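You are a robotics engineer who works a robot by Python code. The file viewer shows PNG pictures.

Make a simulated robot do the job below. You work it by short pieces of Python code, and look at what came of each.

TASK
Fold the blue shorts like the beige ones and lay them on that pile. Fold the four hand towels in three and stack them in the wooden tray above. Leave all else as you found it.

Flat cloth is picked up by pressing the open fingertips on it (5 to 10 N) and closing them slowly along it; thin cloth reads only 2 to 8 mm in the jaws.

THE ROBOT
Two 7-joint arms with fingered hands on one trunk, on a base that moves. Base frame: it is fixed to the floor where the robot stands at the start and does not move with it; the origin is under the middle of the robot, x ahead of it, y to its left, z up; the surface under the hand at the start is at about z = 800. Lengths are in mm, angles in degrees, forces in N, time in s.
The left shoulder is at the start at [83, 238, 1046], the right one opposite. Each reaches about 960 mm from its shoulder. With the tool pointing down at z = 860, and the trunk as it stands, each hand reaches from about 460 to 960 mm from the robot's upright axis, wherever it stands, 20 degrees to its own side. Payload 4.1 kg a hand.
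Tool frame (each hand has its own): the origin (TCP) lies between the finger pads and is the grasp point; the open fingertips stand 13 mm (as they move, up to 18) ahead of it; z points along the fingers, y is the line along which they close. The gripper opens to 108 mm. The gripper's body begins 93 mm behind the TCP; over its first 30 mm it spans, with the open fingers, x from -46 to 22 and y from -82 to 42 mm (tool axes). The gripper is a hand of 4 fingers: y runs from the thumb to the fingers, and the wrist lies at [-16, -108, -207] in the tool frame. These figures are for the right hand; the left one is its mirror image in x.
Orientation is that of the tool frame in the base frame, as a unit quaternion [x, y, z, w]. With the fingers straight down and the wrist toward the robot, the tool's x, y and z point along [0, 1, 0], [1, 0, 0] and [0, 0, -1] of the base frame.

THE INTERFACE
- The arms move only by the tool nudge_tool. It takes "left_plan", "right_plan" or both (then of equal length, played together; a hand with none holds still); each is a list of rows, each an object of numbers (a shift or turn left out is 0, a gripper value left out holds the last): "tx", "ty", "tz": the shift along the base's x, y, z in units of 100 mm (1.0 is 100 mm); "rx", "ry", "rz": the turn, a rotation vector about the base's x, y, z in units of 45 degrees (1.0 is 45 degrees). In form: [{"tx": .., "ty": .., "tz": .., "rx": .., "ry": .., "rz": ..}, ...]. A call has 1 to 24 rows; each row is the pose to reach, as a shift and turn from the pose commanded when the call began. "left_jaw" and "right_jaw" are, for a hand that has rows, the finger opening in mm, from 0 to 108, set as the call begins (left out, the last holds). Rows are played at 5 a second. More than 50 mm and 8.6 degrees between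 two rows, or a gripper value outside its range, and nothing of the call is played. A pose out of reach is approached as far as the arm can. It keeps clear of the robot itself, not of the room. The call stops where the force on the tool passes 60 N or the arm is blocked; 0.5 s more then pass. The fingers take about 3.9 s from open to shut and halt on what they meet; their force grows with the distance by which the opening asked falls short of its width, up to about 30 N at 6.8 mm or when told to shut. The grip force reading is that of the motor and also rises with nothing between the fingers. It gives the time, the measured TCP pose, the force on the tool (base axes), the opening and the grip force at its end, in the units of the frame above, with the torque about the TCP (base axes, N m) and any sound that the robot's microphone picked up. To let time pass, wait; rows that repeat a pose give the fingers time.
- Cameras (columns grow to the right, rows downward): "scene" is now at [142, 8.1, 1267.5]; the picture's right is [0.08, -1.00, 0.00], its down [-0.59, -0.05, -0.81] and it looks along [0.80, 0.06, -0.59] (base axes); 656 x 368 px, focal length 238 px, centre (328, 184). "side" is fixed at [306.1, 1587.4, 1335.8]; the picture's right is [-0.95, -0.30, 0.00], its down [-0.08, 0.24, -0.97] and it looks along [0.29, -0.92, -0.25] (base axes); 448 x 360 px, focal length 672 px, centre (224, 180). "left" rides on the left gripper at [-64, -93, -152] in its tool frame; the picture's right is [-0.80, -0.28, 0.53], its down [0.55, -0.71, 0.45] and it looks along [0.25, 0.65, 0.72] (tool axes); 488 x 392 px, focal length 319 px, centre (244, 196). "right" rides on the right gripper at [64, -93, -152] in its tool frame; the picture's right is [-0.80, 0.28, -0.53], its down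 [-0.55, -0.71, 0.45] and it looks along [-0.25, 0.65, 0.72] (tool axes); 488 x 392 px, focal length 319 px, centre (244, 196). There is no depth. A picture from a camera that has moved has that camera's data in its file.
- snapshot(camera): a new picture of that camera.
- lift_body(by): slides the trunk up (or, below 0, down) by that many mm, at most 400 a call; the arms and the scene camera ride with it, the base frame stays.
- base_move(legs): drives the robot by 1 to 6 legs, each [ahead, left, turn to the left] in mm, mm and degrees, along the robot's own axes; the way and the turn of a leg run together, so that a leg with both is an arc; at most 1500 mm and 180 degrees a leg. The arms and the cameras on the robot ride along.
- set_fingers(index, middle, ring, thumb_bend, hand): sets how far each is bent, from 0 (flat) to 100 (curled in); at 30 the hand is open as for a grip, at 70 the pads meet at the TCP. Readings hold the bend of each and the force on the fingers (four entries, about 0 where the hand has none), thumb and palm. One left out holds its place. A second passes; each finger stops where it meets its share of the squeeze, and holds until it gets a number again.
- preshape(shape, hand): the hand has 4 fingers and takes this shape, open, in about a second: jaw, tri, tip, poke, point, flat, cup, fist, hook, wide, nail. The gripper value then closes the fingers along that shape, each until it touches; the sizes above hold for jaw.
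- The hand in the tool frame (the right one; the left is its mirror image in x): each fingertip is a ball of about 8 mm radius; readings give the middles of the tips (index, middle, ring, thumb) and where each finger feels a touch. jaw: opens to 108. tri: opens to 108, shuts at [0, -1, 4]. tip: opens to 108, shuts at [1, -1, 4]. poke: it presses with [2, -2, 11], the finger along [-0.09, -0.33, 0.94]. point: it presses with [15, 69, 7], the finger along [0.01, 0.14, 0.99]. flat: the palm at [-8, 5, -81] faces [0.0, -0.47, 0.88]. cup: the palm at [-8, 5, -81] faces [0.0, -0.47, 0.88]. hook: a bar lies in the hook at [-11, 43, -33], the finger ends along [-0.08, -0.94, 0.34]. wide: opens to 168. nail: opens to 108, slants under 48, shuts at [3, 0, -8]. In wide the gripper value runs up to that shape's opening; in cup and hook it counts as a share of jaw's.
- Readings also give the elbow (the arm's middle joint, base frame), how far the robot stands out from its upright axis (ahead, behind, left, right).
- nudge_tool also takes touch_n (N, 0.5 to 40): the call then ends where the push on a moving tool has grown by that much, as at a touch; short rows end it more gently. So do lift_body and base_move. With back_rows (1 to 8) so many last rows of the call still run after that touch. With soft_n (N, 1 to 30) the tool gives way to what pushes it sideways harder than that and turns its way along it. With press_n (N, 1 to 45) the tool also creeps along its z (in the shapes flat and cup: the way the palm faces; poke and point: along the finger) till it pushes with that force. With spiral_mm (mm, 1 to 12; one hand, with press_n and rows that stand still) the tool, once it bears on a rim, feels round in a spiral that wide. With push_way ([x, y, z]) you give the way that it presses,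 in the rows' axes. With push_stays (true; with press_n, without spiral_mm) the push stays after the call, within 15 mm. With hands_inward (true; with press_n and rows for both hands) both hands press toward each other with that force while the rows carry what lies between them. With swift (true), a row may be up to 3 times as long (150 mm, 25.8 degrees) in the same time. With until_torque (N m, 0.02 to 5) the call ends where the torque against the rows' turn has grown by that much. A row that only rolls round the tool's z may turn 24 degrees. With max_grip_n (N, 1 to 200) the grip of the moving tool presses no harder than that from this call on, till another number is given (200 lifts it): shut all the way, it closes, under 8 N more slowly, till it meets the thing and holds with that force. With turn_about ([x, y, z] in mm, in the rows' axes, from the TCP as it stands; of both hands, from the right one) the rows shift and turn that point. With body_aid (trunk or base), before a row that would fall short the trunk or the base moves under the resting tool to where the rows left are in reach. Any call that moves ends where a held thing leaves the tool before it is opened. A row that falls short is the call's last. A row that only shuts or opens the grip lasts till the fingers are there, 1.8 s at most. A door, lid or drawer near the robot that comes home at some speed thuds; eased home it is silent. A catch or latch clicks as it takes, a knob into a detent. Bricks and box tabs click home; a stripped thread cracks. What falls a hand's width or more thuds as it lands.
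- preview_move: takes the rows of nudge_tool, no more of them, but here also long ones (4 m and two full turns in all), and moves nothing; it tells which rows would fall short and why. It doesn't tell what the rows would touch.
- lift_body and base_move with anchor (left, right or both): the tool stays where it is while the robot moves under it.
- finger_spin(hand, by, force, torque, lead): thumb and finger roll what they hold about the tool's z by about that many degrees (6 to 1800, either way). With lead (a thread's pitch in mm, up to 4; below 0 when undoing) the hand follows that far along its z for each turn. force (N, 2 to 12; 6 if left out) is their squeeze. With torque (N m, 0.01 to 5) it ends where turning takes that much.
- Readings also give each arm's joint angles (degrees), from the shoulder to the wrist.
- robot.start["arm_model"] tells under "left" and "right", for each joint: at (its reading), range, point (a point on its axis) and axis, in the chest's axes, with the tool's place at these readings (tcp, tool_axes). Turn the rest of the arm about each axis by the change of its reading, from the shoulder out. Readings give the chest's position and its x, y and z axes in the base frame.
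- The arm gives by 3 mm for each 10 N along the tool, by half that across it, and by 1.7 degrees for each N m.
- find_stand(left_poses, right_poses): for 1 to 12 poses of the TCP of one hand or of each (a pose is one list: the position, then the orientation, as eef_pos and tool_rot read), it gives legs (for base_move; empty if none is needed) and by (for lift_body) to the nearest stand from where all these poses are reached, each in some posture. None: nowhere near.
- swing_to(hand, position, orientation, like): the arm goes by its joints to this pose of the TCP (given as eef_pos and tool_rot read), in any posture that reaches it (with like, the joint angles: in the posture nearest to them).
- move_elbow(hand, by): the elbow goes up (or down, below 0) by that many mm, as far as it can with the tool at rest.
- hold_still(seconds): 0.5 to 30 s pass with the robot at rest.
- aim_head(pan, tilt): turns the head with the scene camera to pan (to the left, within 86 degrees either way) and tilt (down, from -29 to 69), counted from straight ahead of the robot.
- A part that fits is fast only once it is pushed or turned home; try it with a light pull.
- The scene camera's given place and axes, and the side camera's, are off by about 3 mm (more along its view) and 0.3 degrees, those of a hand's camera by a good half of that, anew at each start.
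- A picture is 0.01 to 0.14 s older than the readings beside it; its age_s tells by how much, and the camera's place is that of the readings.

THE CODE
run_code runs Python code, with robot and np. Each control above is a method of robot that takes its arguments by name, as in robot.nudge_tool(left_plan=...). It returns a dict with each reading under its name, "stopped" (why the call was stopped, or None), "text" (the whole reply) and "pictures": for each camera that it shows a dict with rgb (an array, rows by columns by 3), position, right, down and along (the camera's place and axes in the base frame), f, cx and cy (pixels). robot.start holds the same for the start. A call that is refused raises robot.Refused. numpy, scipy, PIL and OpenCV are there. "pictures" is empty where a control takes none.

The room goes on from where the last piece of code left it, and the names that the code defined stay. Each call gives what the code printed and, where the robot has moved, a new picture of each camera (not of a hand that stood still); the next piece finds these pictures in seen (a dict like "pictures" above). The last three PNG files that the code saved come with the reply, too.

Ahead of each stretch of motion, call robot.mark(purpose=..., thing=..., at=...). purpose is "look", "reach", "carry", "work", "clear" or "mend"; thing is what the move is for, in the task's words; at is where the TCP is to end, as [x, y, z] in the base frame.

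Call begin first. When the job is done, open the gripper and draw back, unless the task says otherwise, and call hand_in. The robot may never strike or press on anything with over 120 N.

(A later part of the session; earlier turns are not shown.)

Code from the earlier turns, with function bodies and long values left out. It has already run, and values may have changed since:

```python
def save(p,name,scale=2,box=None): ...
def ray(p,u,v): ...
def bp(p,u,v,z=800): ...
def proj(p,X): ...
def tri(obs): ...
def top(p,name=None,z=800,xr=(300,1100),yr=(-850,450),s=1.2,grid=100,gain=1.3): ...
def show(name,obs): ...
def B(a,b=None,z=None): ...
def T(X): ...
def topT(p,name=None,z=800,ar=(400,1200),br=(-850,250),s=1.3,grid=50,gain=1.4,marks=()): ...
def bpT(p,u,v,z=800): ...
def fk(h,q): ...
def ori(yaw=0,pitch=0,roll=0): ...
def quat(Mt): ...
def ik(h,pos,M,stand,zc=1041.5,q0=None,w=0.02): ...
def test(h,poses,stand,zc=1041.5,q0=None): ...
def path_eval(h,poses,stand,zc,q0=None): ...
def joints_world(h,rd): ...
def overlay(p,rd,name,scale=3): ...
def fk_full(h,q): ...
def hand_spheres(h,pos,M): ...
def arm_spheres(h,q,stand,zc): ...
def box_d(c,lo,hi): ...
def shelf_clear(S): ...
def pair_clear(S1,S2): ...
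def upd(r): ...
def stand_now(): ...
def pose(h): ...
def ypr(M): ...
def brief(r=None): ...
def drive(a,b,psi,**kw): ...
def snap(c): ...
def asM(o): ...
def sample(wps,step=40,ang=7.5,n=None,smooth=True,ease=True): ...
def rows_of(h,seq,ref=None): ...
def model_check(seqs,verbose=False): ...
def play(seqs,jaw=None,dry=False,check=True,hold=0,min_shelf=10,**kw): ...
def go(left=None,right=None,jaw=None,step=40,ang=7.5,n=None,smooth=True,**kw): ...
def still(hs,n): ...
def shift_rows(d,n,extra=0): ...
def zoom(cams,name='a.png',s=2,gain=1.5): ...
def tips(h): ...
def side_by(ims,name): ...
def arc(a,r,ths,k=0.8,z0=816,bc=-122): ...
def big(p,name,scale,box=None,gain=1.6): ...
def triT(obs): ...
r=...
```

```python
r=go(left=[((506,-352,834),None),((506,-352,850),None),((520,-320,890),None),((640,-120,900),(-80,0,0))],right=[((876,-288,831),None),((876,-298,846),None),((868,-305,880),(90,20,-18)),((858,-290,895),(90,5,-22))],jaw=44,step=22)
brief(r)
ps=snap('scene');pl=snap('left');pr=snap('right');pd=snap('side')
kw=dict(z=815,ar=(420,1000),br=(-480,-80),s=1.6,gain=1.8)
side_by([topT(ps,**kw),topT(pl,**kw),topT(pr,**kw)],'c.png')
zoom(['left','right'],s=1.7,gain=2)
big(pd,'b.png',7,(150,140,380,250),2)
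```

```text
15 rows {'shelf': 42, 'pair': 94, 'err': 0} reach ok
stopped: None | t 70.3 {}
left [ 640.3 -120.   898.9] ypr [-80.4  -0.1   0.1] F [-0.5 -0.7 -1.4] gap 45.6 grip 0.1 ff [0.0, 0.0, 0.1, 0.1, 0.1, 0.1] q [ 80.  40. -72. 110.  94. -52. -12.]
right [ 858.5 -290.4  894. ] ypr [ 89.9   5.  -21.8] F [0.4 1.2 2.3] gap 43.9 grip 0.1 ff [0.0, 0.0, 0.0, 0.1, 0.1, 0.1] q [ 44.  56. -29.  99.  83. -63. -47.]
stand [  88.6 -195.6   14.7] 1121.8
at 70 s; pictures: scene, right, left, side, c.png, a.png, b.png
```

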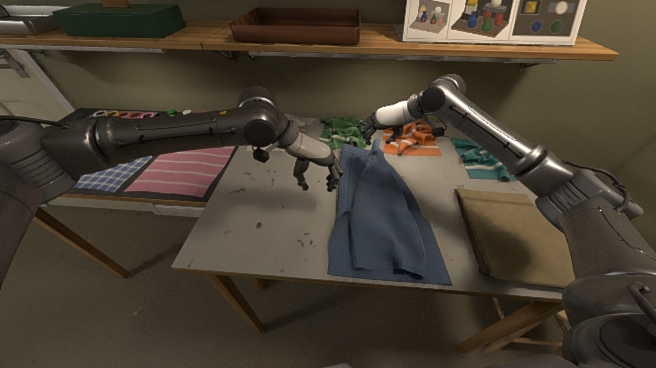

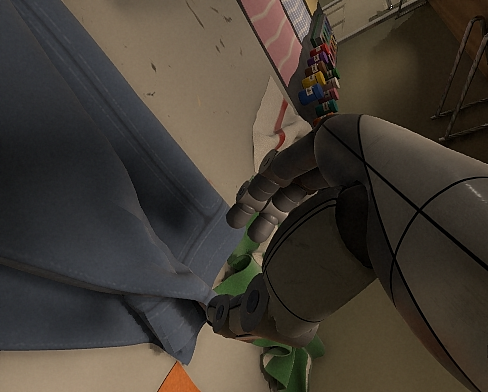

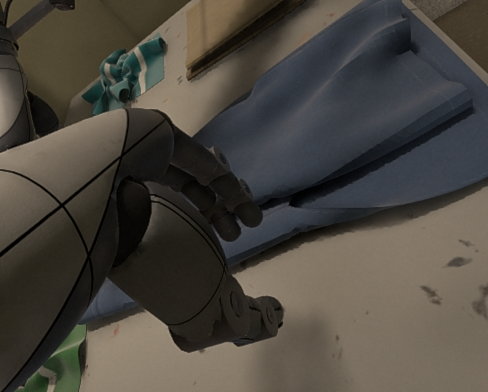

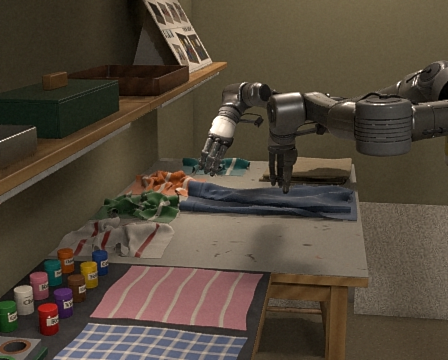

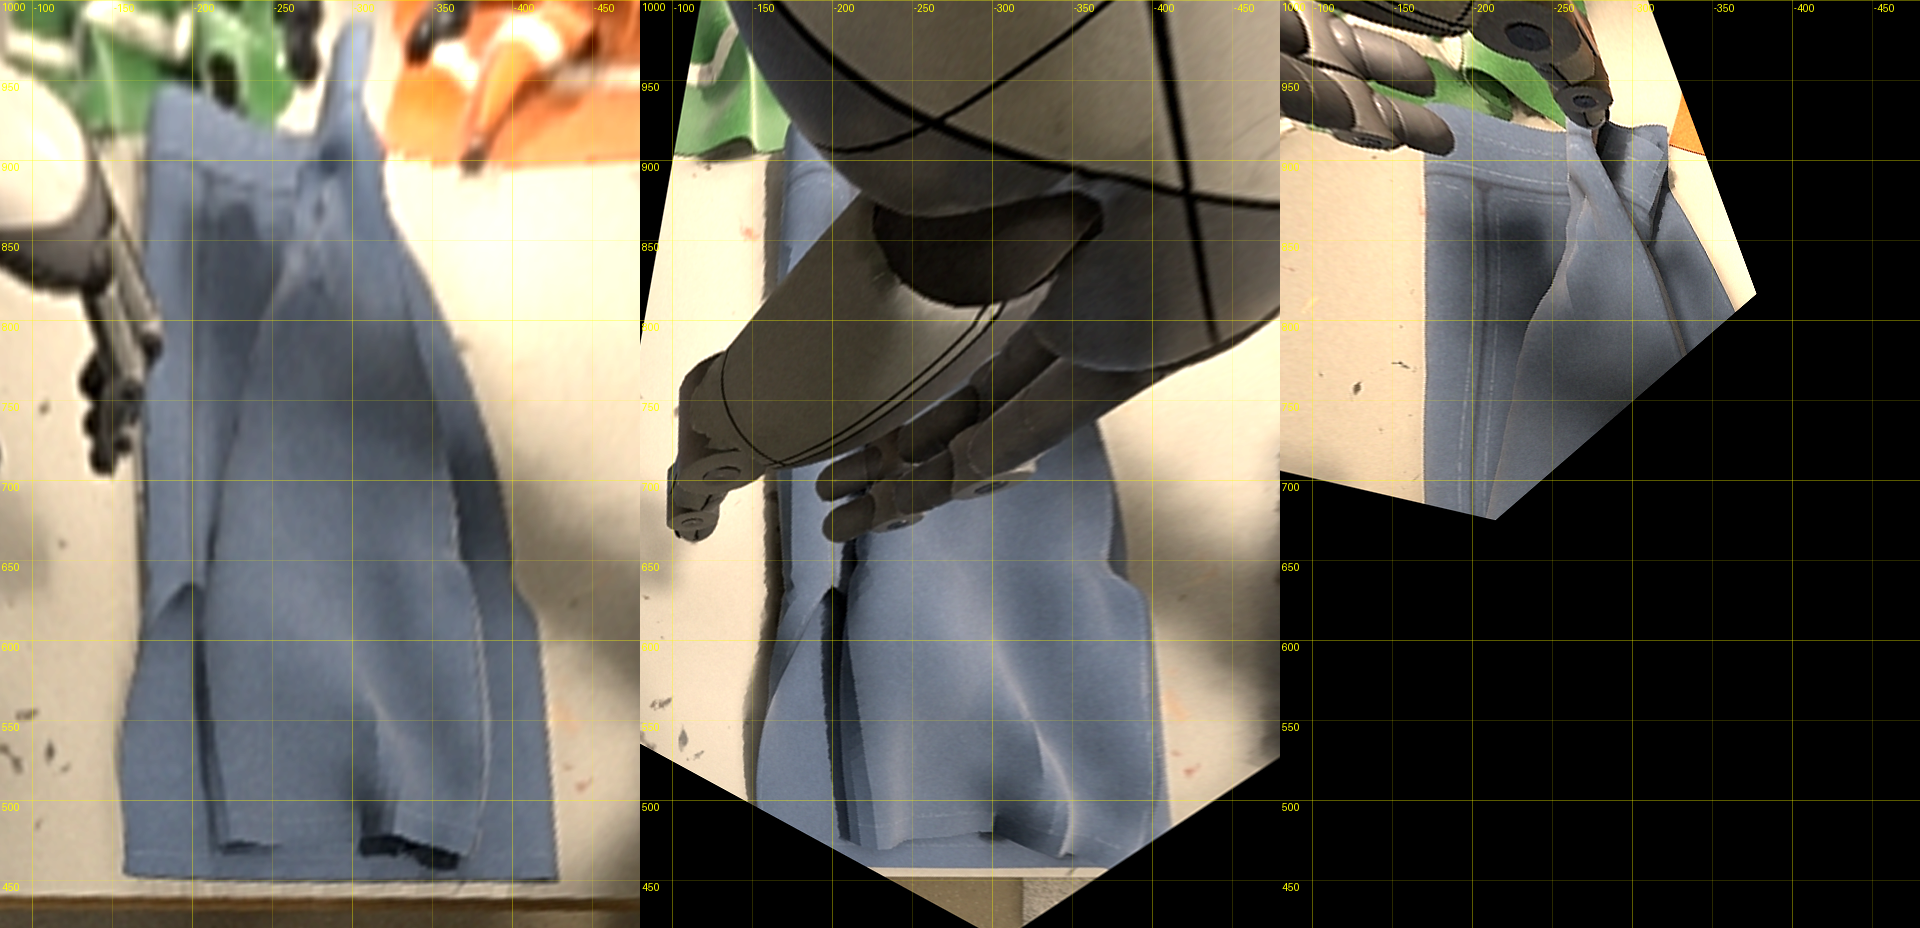

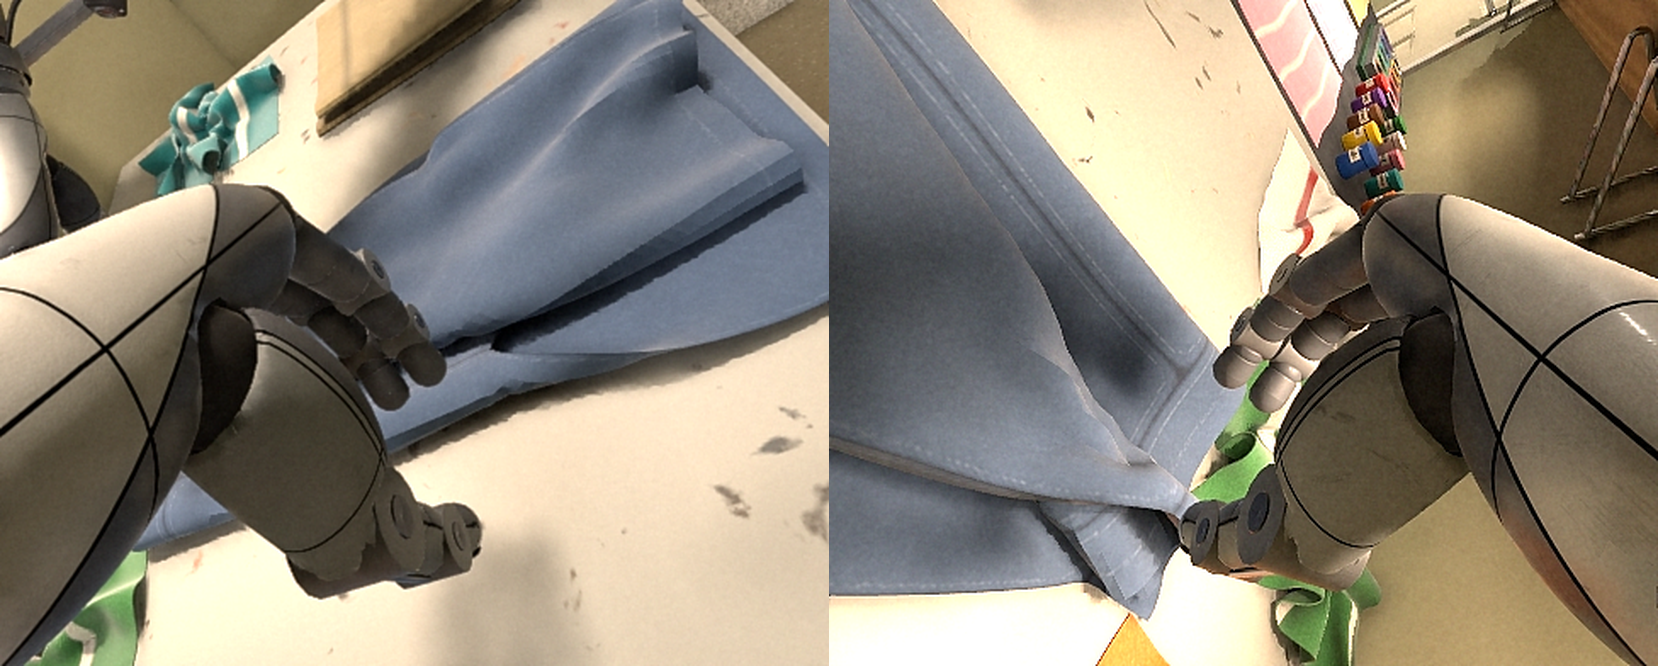

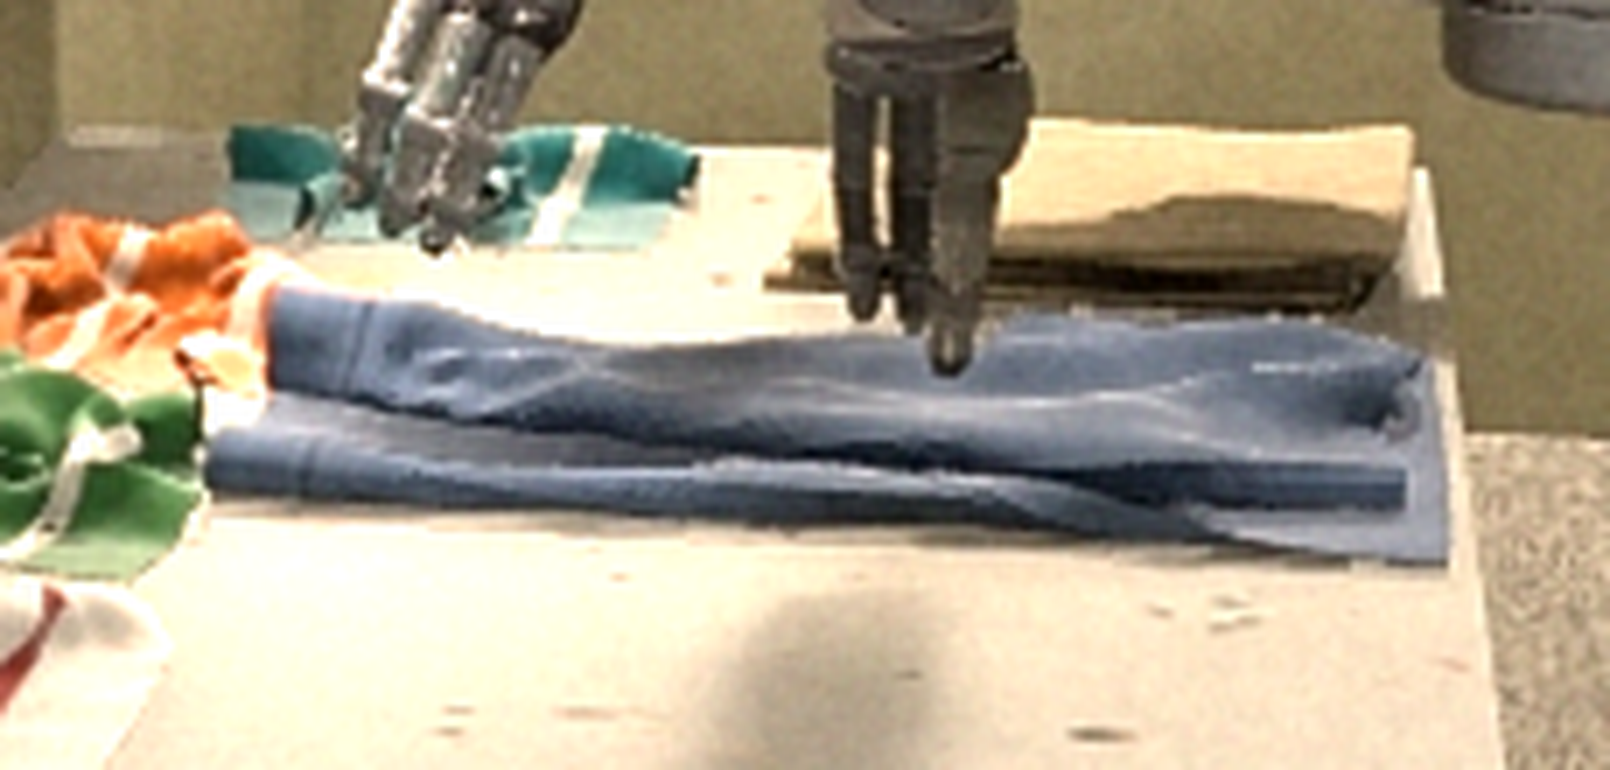

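```python
def avg(c,n=4):
    ps_=[snap(c) for _ in range(n)];p=dict(ps_[0]);p['rgb']=np.mean([q['rgb'] for q in ps_],0).round().astype(np.uint8);return p
ps=avg('scene');pl=avg('left');pr=avg('right')
big(ps,'a.png',11,(320,215,460,295),2.6)
big(pl,'b.png',6,(240,0,488,170),2.4)
big(pr,'c.png',6,(0,200,260,392),2.2)
```

```text
at 70 s; pictures: a.png, b.png, c.png
```

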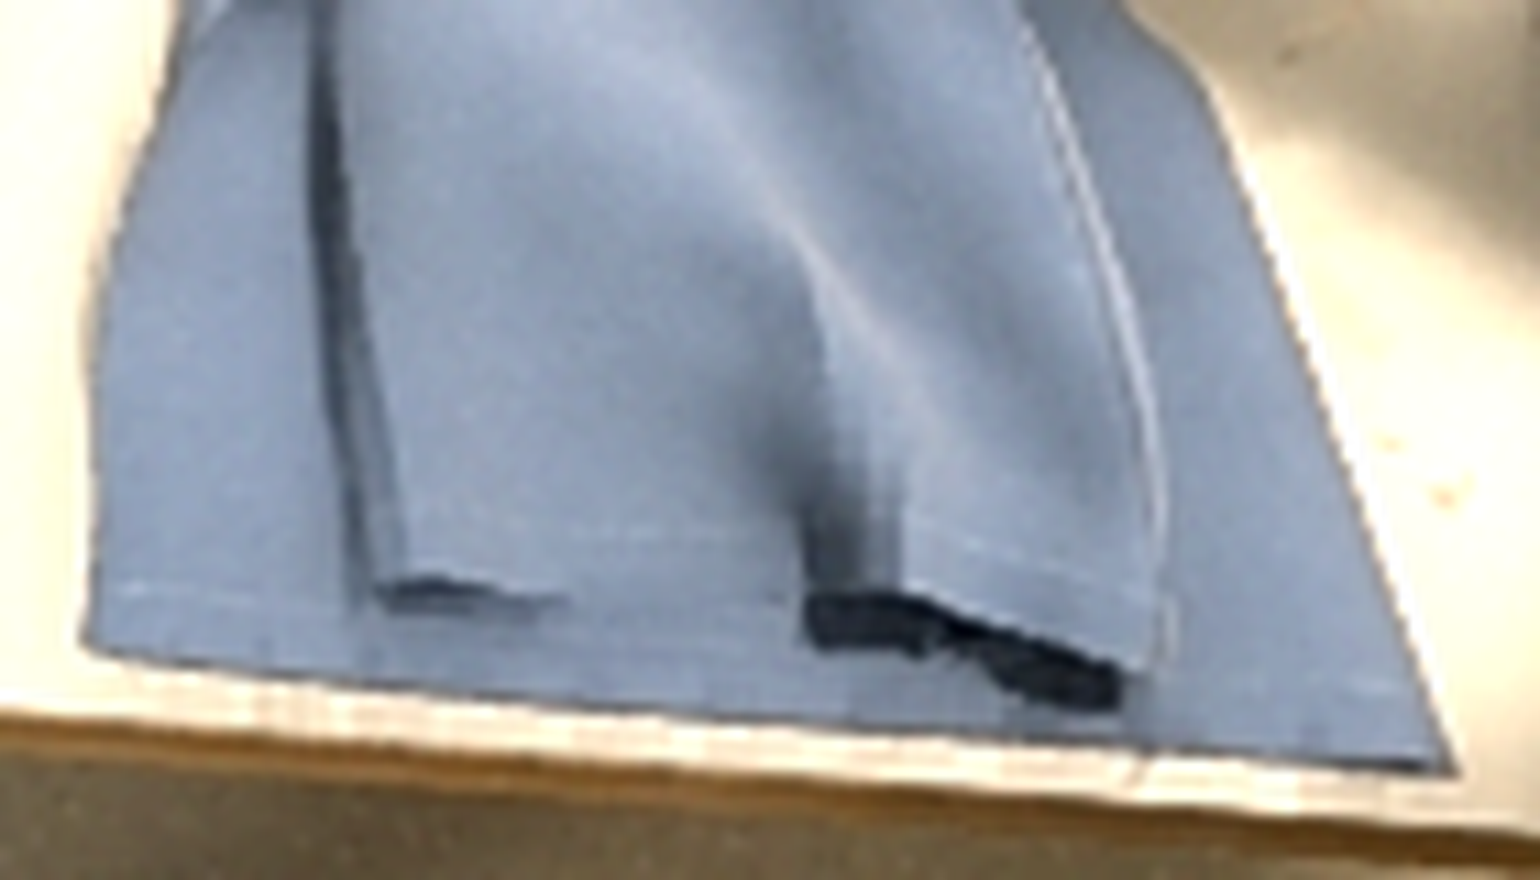

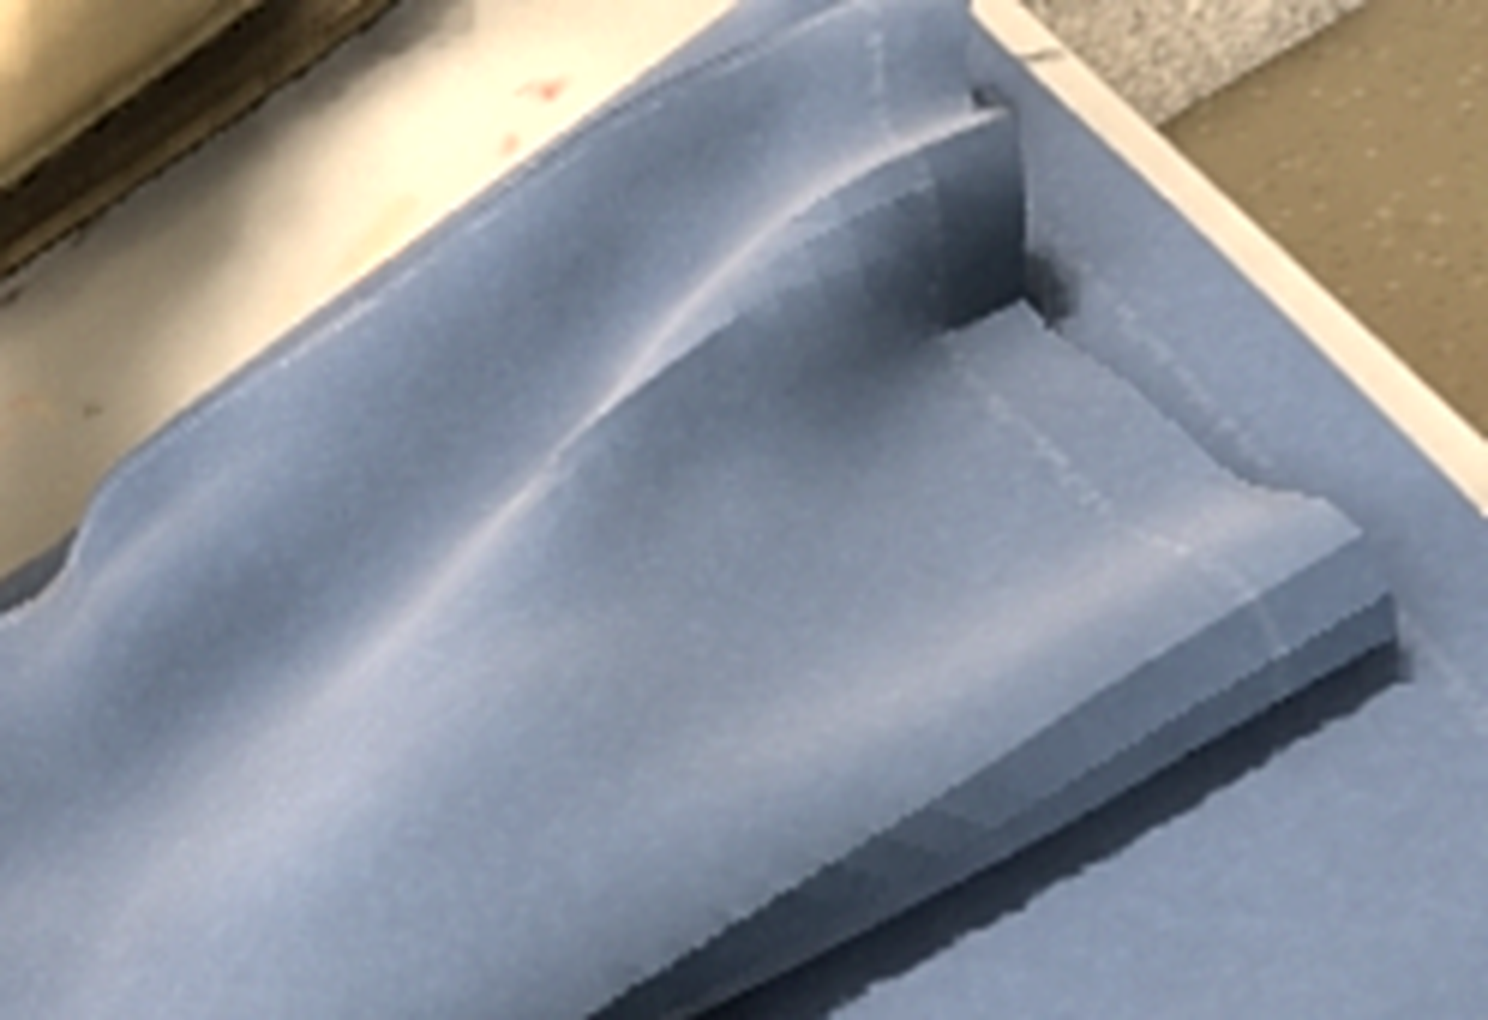

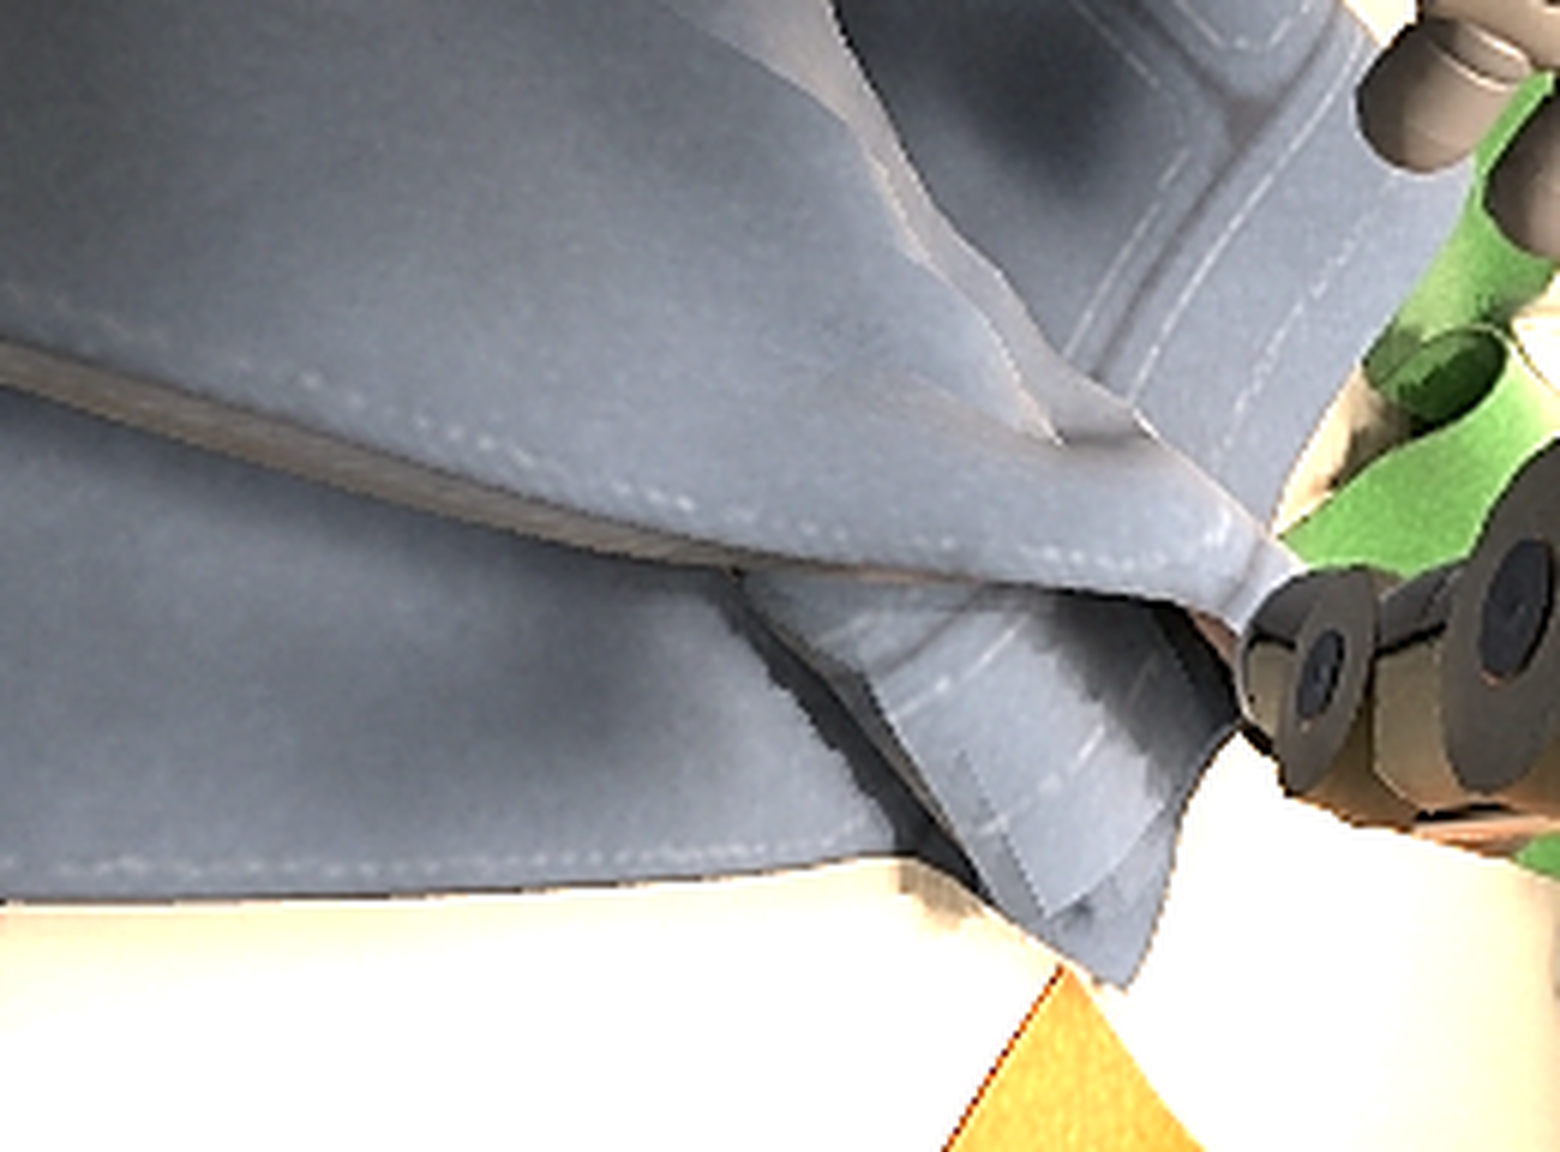

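```python
pd=avg('side')
def curve_tri(p1,pts1,p2,poly2):
    """for each pixel in p1 find depth whose projection lies on polyline in p2"""
    poly=np.array(poly2,float);dense=np.vstack([np.linspace(poly[i],poly[i+1],60) for i in range(len(poly)-1)])
    for u,v in pts1:
        best=None
        for z in np.arange(800,880,.5):
            X=bp(p1,u,v,z);d=np.min(np.linalg.norm(dense-proj(p2,X),axis=1))
            if best is None or d<best[0]: best=(d,X)
        print(np.round(T(best[1]),1),round(best[0],2))
lp=[(240+x/6,y/6) for x,y in [(110,480),(330,330),(560,170),(700,70),(850,5)]]
curve_tri(ps,[(320+x/11,215+y/11) for x,y in [(1030,40),(1100,220),(1150,400),(1165,520)]],pl,lp)
print('waist')
sp=[(150+x/7,140+y/7) for x,y in [(275,287),(380,290),(440,300),(520,330),(620,345),(800,340)]]
curve_tri(pr,[(x/6,200+y/6) for x,y in [(1270,570),(1200,570),(1000,565),(750,540),(400,450)]],pd,sp)
print('hem step',triT([(ps,320+900/11,215+595/11),(pl,240+1008/6,112/6)]),'inner',triT([(ps,320+410/11,215+575/11),(pl,240+1360/6,533/6)]))
```

```text
[ 610.9 -370.4  830.5] 0.21
[ 564.6 -378.9  826.5] 0.26
[ 520.1 -380.9  826.5] 0.11
[ 491.6 -377.5  828.5] 0.18
waist
[ 882.9 -291.5  855. ] 0.1
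[ 874.9 -296.3  853. ] 0.1
[ 855.2 -307.1  846. ] 0.06
[ 834.3 -316.3  836. ] 0.04
[ 804.  -325.6  828.5] 0.08
hem step (array([ 470.4, -320.7,  830.8]), [array([ 0.1, -0.2]), array([0.5, 0.1])]) inner (array([ 471.5, -223.8,  821.2]), [array([ 0.1, -0.1]), array([0.3, 0.1])])
at 70 s; pictures: none, as the robot has not moved
```

```python
robot.mark(purpose="mend",thing="blue shorts",at=B(514,-366,824).tolist())
r=go(left=[((530,-330,880),(-88,-14,0)),((514,-370,852),(-90,-20,0)),((514,-370,830),None)],right=[((872,-287,880),(90,0,-18)),((878,-286,858),(90,0,-14)),((880,-286,838),None)],jaw=44,step=32)
brief(r);print(np.round(tips('left')),np.round(tips('right')))
zoom(['left','right'],s=1.7,gain=2.2)
```

```text
10 rows {'shelf': 21, 'pair': 72, 'err': 0} reach ok
stopped: None | t 72.8 {}
left [ 514.8 -370.4  831.2] ypr [-89.9 -20.    0.2] F [ 0.3 -0.5  0.3] gap 45.4 grip 0.0 ff [0.1, 0.1, 0.0, 0.0, 0.0, 0.0] q [ 96.   0. -85.  99.  83. -60.  14.]
right [ 880.4 -285.   838.4] ypr [ 90.3   0.  -14. ] F [0.1 0.6 1.8] gap 43.9 grip 0.0 ff [0.0, 0.0, 0.1, 0.0, 0.0, 0.0] q [ 50.  51. -36.  86.  84. -67. -49.]
stand [  88.5 -195.4   14.7] 1119.9
[[ 506. -397.  818.]
 [ 523. -398.  818.]
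 [ 542. -400.  820.]
 [ 517. -340.  840.]] [[ 872. -255.  833.]
 [ 890. -255.  837.]
 [ 906. -255.  845.]
 [ 884. -315.  837.]]
at 73 s; pictures: scene, right, left, side, a.png
```

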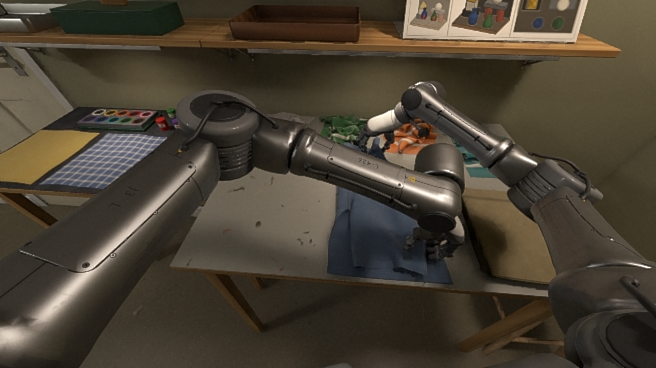

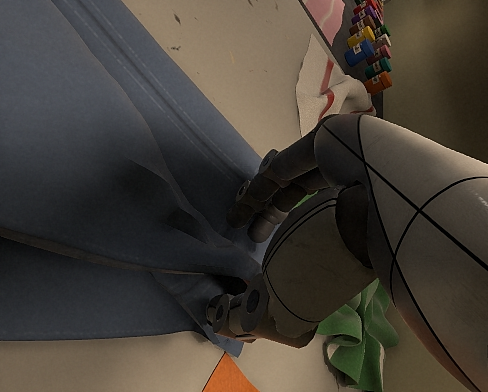

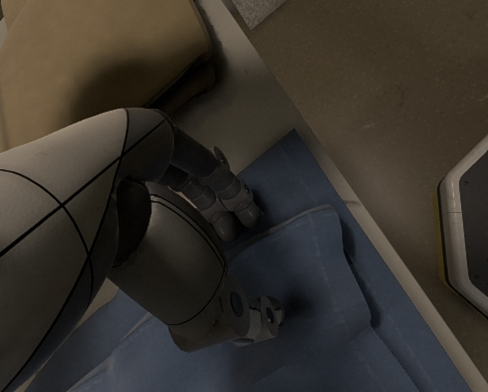

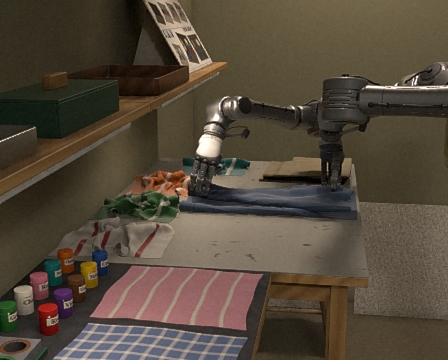

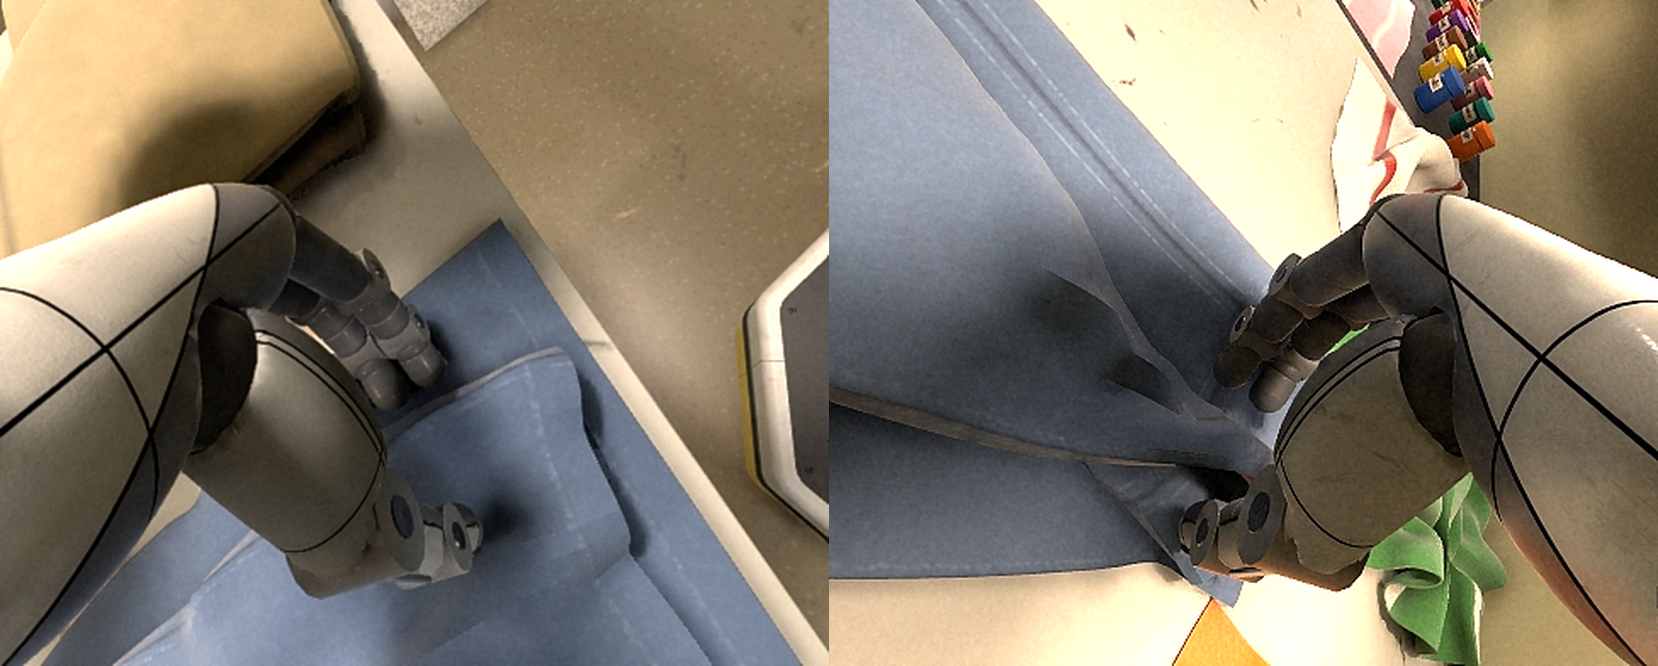

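```python
brief()
pL,ML=pose('left');pR,MR=pose('right')
n=9
seqL=[(pL+np.array([0,8*s,-2.5*min(1,3*s)-7*s]),ML) for s in np.arange(1,n+1)/n]
seqR=[(pR+np.array([0,0,-2*s]),MR) for s in np.arange(1,n+1)/n]
r=play(dict(left=seqL,right=seqR),jaw=0,check=False,hold=1);brief(r)
print(r['left_fingertips'],r['right_fingertips'])
zoom(['left','right'],s=1.7,gain=2.2)
big(snap('side'),'b.png',7,(150,140,380,250),2)
```

```text
left [ 514.8 -370.4  831.2] ypr [-89.9 -20.    0.2] F [ 0.3 -0.5  0.3] gap 45.4 grip 0.0 ff [0.1, 0.1, 0.0, 0.0, 0.0, 0.0] q [ 96.   0. -85.  99.  83. -60.  14.]
right [ 880.4 -285.   838.4] ypr [ 90.3   0.  -14. ] F [0.1 0.6 1.8] gap 43.9 grip 0.0 ff [0.0, 0.0, 0.1, 0.0, 0.0, 0.0] q [ 50.  51. -36.  86.  84. -67. -49.]
stand [  88.5 -195.4   14.7] 1119.9
stopped: None | t 75.3 {}
left [ 514.3 -363.1  821.6] ypr [-89.9 -19.9   0.2] F [-1.  -1.9  0.7] gap 0.0 grip 25.5 ff [0.0, 0.0, 0.0, 0.0, 0.1, 0.1] q [ 94.   1. -86.  99.  82. -60.  14.]
right [ 879.9 -285.1  836.9] ypr [ 90.3   0.  -14.1] F [-1.   0.9  1.9] gap 0.0 grip 30.1 ff [0.0, 0.0, 0.1, 0.1, 0.0, 0.1] q [ 50.  51. -36.  86.  84. -67. -49.]
stand [  88.6 -195.6   14.7] 1121.7
[[-10.1, 3.2, 5.4], [9.5, 5.4, 5.2], [28.1, 0.0, 1.4], [0.0, -14.3, 5.6]] [[8.9, 3.7, 4.2], [-8.8, 5.2, 5.9], [-27.4, 1.5, 0.3], [0.0, -12.1, 4.4]]
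at 77 s; pictures: scene, right, left, side, a.png, b.png
```

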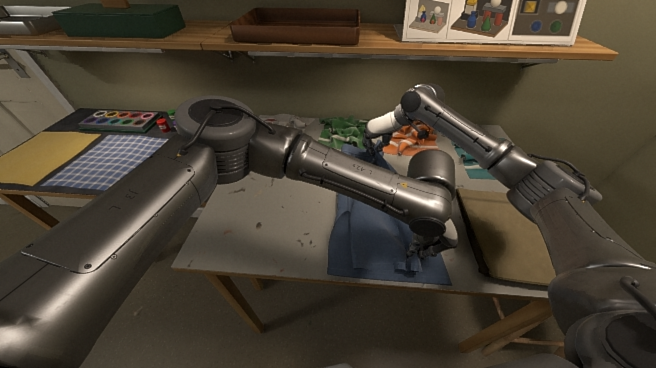

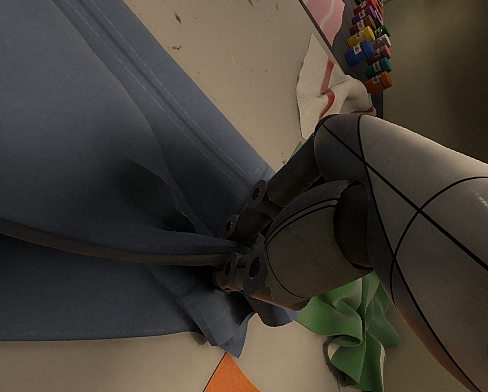

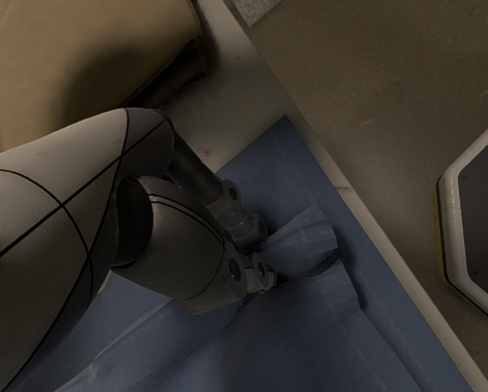

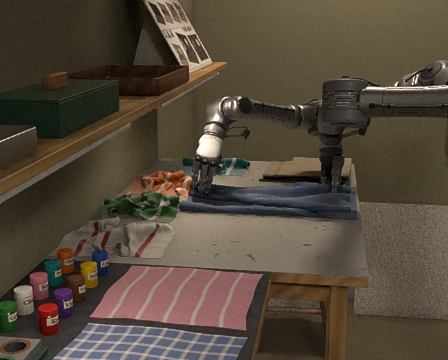

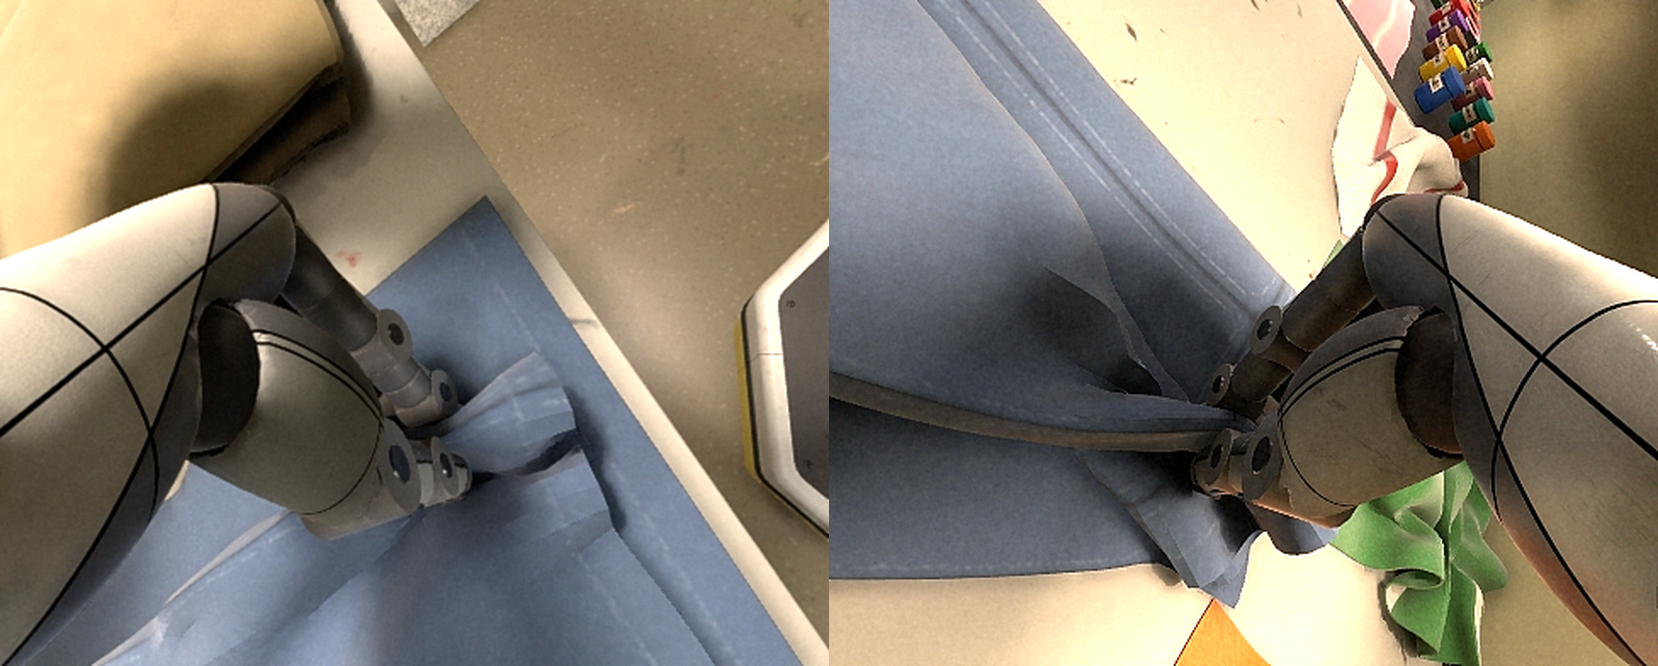

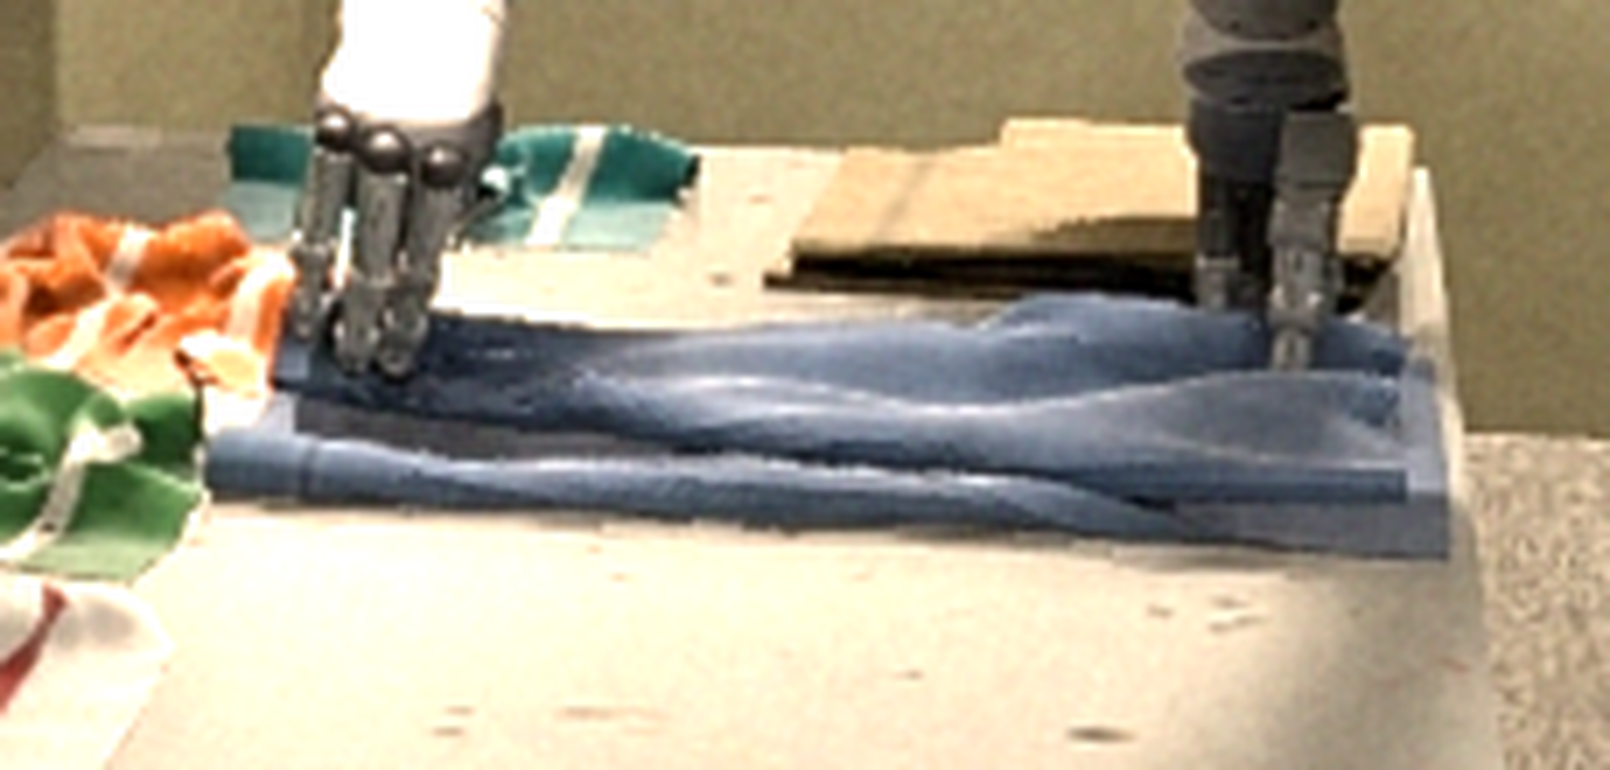

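```python
def sh(a,s,h): return (a,-122-s,813+h)
r=go(left=[(sh(510,160,125),(-90,-10,0)),(sh(504,30,210),(-90,0,0)),(sh(502,-58,226),(-90,0,0))],
     right=[(sh(879,100,90),(90,0,-26)),(sh(877,10,135),(90,0,-36)),(sh(877,-55,133),(90,0,-36))],step=24)
brief(r);print(r['left_fingertips'],r['right_fingertips'])
zoom(['left','right'],s=1.7,gain=2)
big(snap('side'),'b.png',7,(150,110,380,250),2.2)
topT(snap('scene'),'c.png',z=806,ar=(420,1000),br=(-520,50),s=1.8,gain=1.7)
```

```text
17 rows {'shelf': 30, 'pair': 81, 'err': 0} reach ok
stopped: None | t 80.5 {}
left [ 502.3  -61.4 1038.1] ypr [-89.9   0.2   0.1] F [ 6.9 -1.7 -2.9] gap 0.0 grip 29.2 ff [0.0, 0.1, 0.0, 0.0, 0.0, 0.0] q [ 84.  58. -54. 132. 114. -62. -12.]
right [874.8 -65.2 947.3] ypr [ 89.6   0.2 -36. ] F [-6.9  0.8  2.1] gap 0.0 grip 30.2 ff [0.0, 0.1, 0.0, 0.0, 0.0, 0.0] q [ 61.  35. -45.  94.  50. -63. -25.]
stand [  88.6 -195.6   14.7] 1121.4
[[-9.0, 4.3, 5.1], [15.4, 4.2, 4.8], [28.0, -1.0, -0.6], [-1.4, -10.8, 3.9]] [[9.2, 3.4, 5.9], [-7.7, 5.4, 7.0], [-27.1, -0.1, -0.2], [1.7, -10.0, 4.6]]
at 81 s; pictures: scene, right, left, side, a.png, b.png, c.png
```

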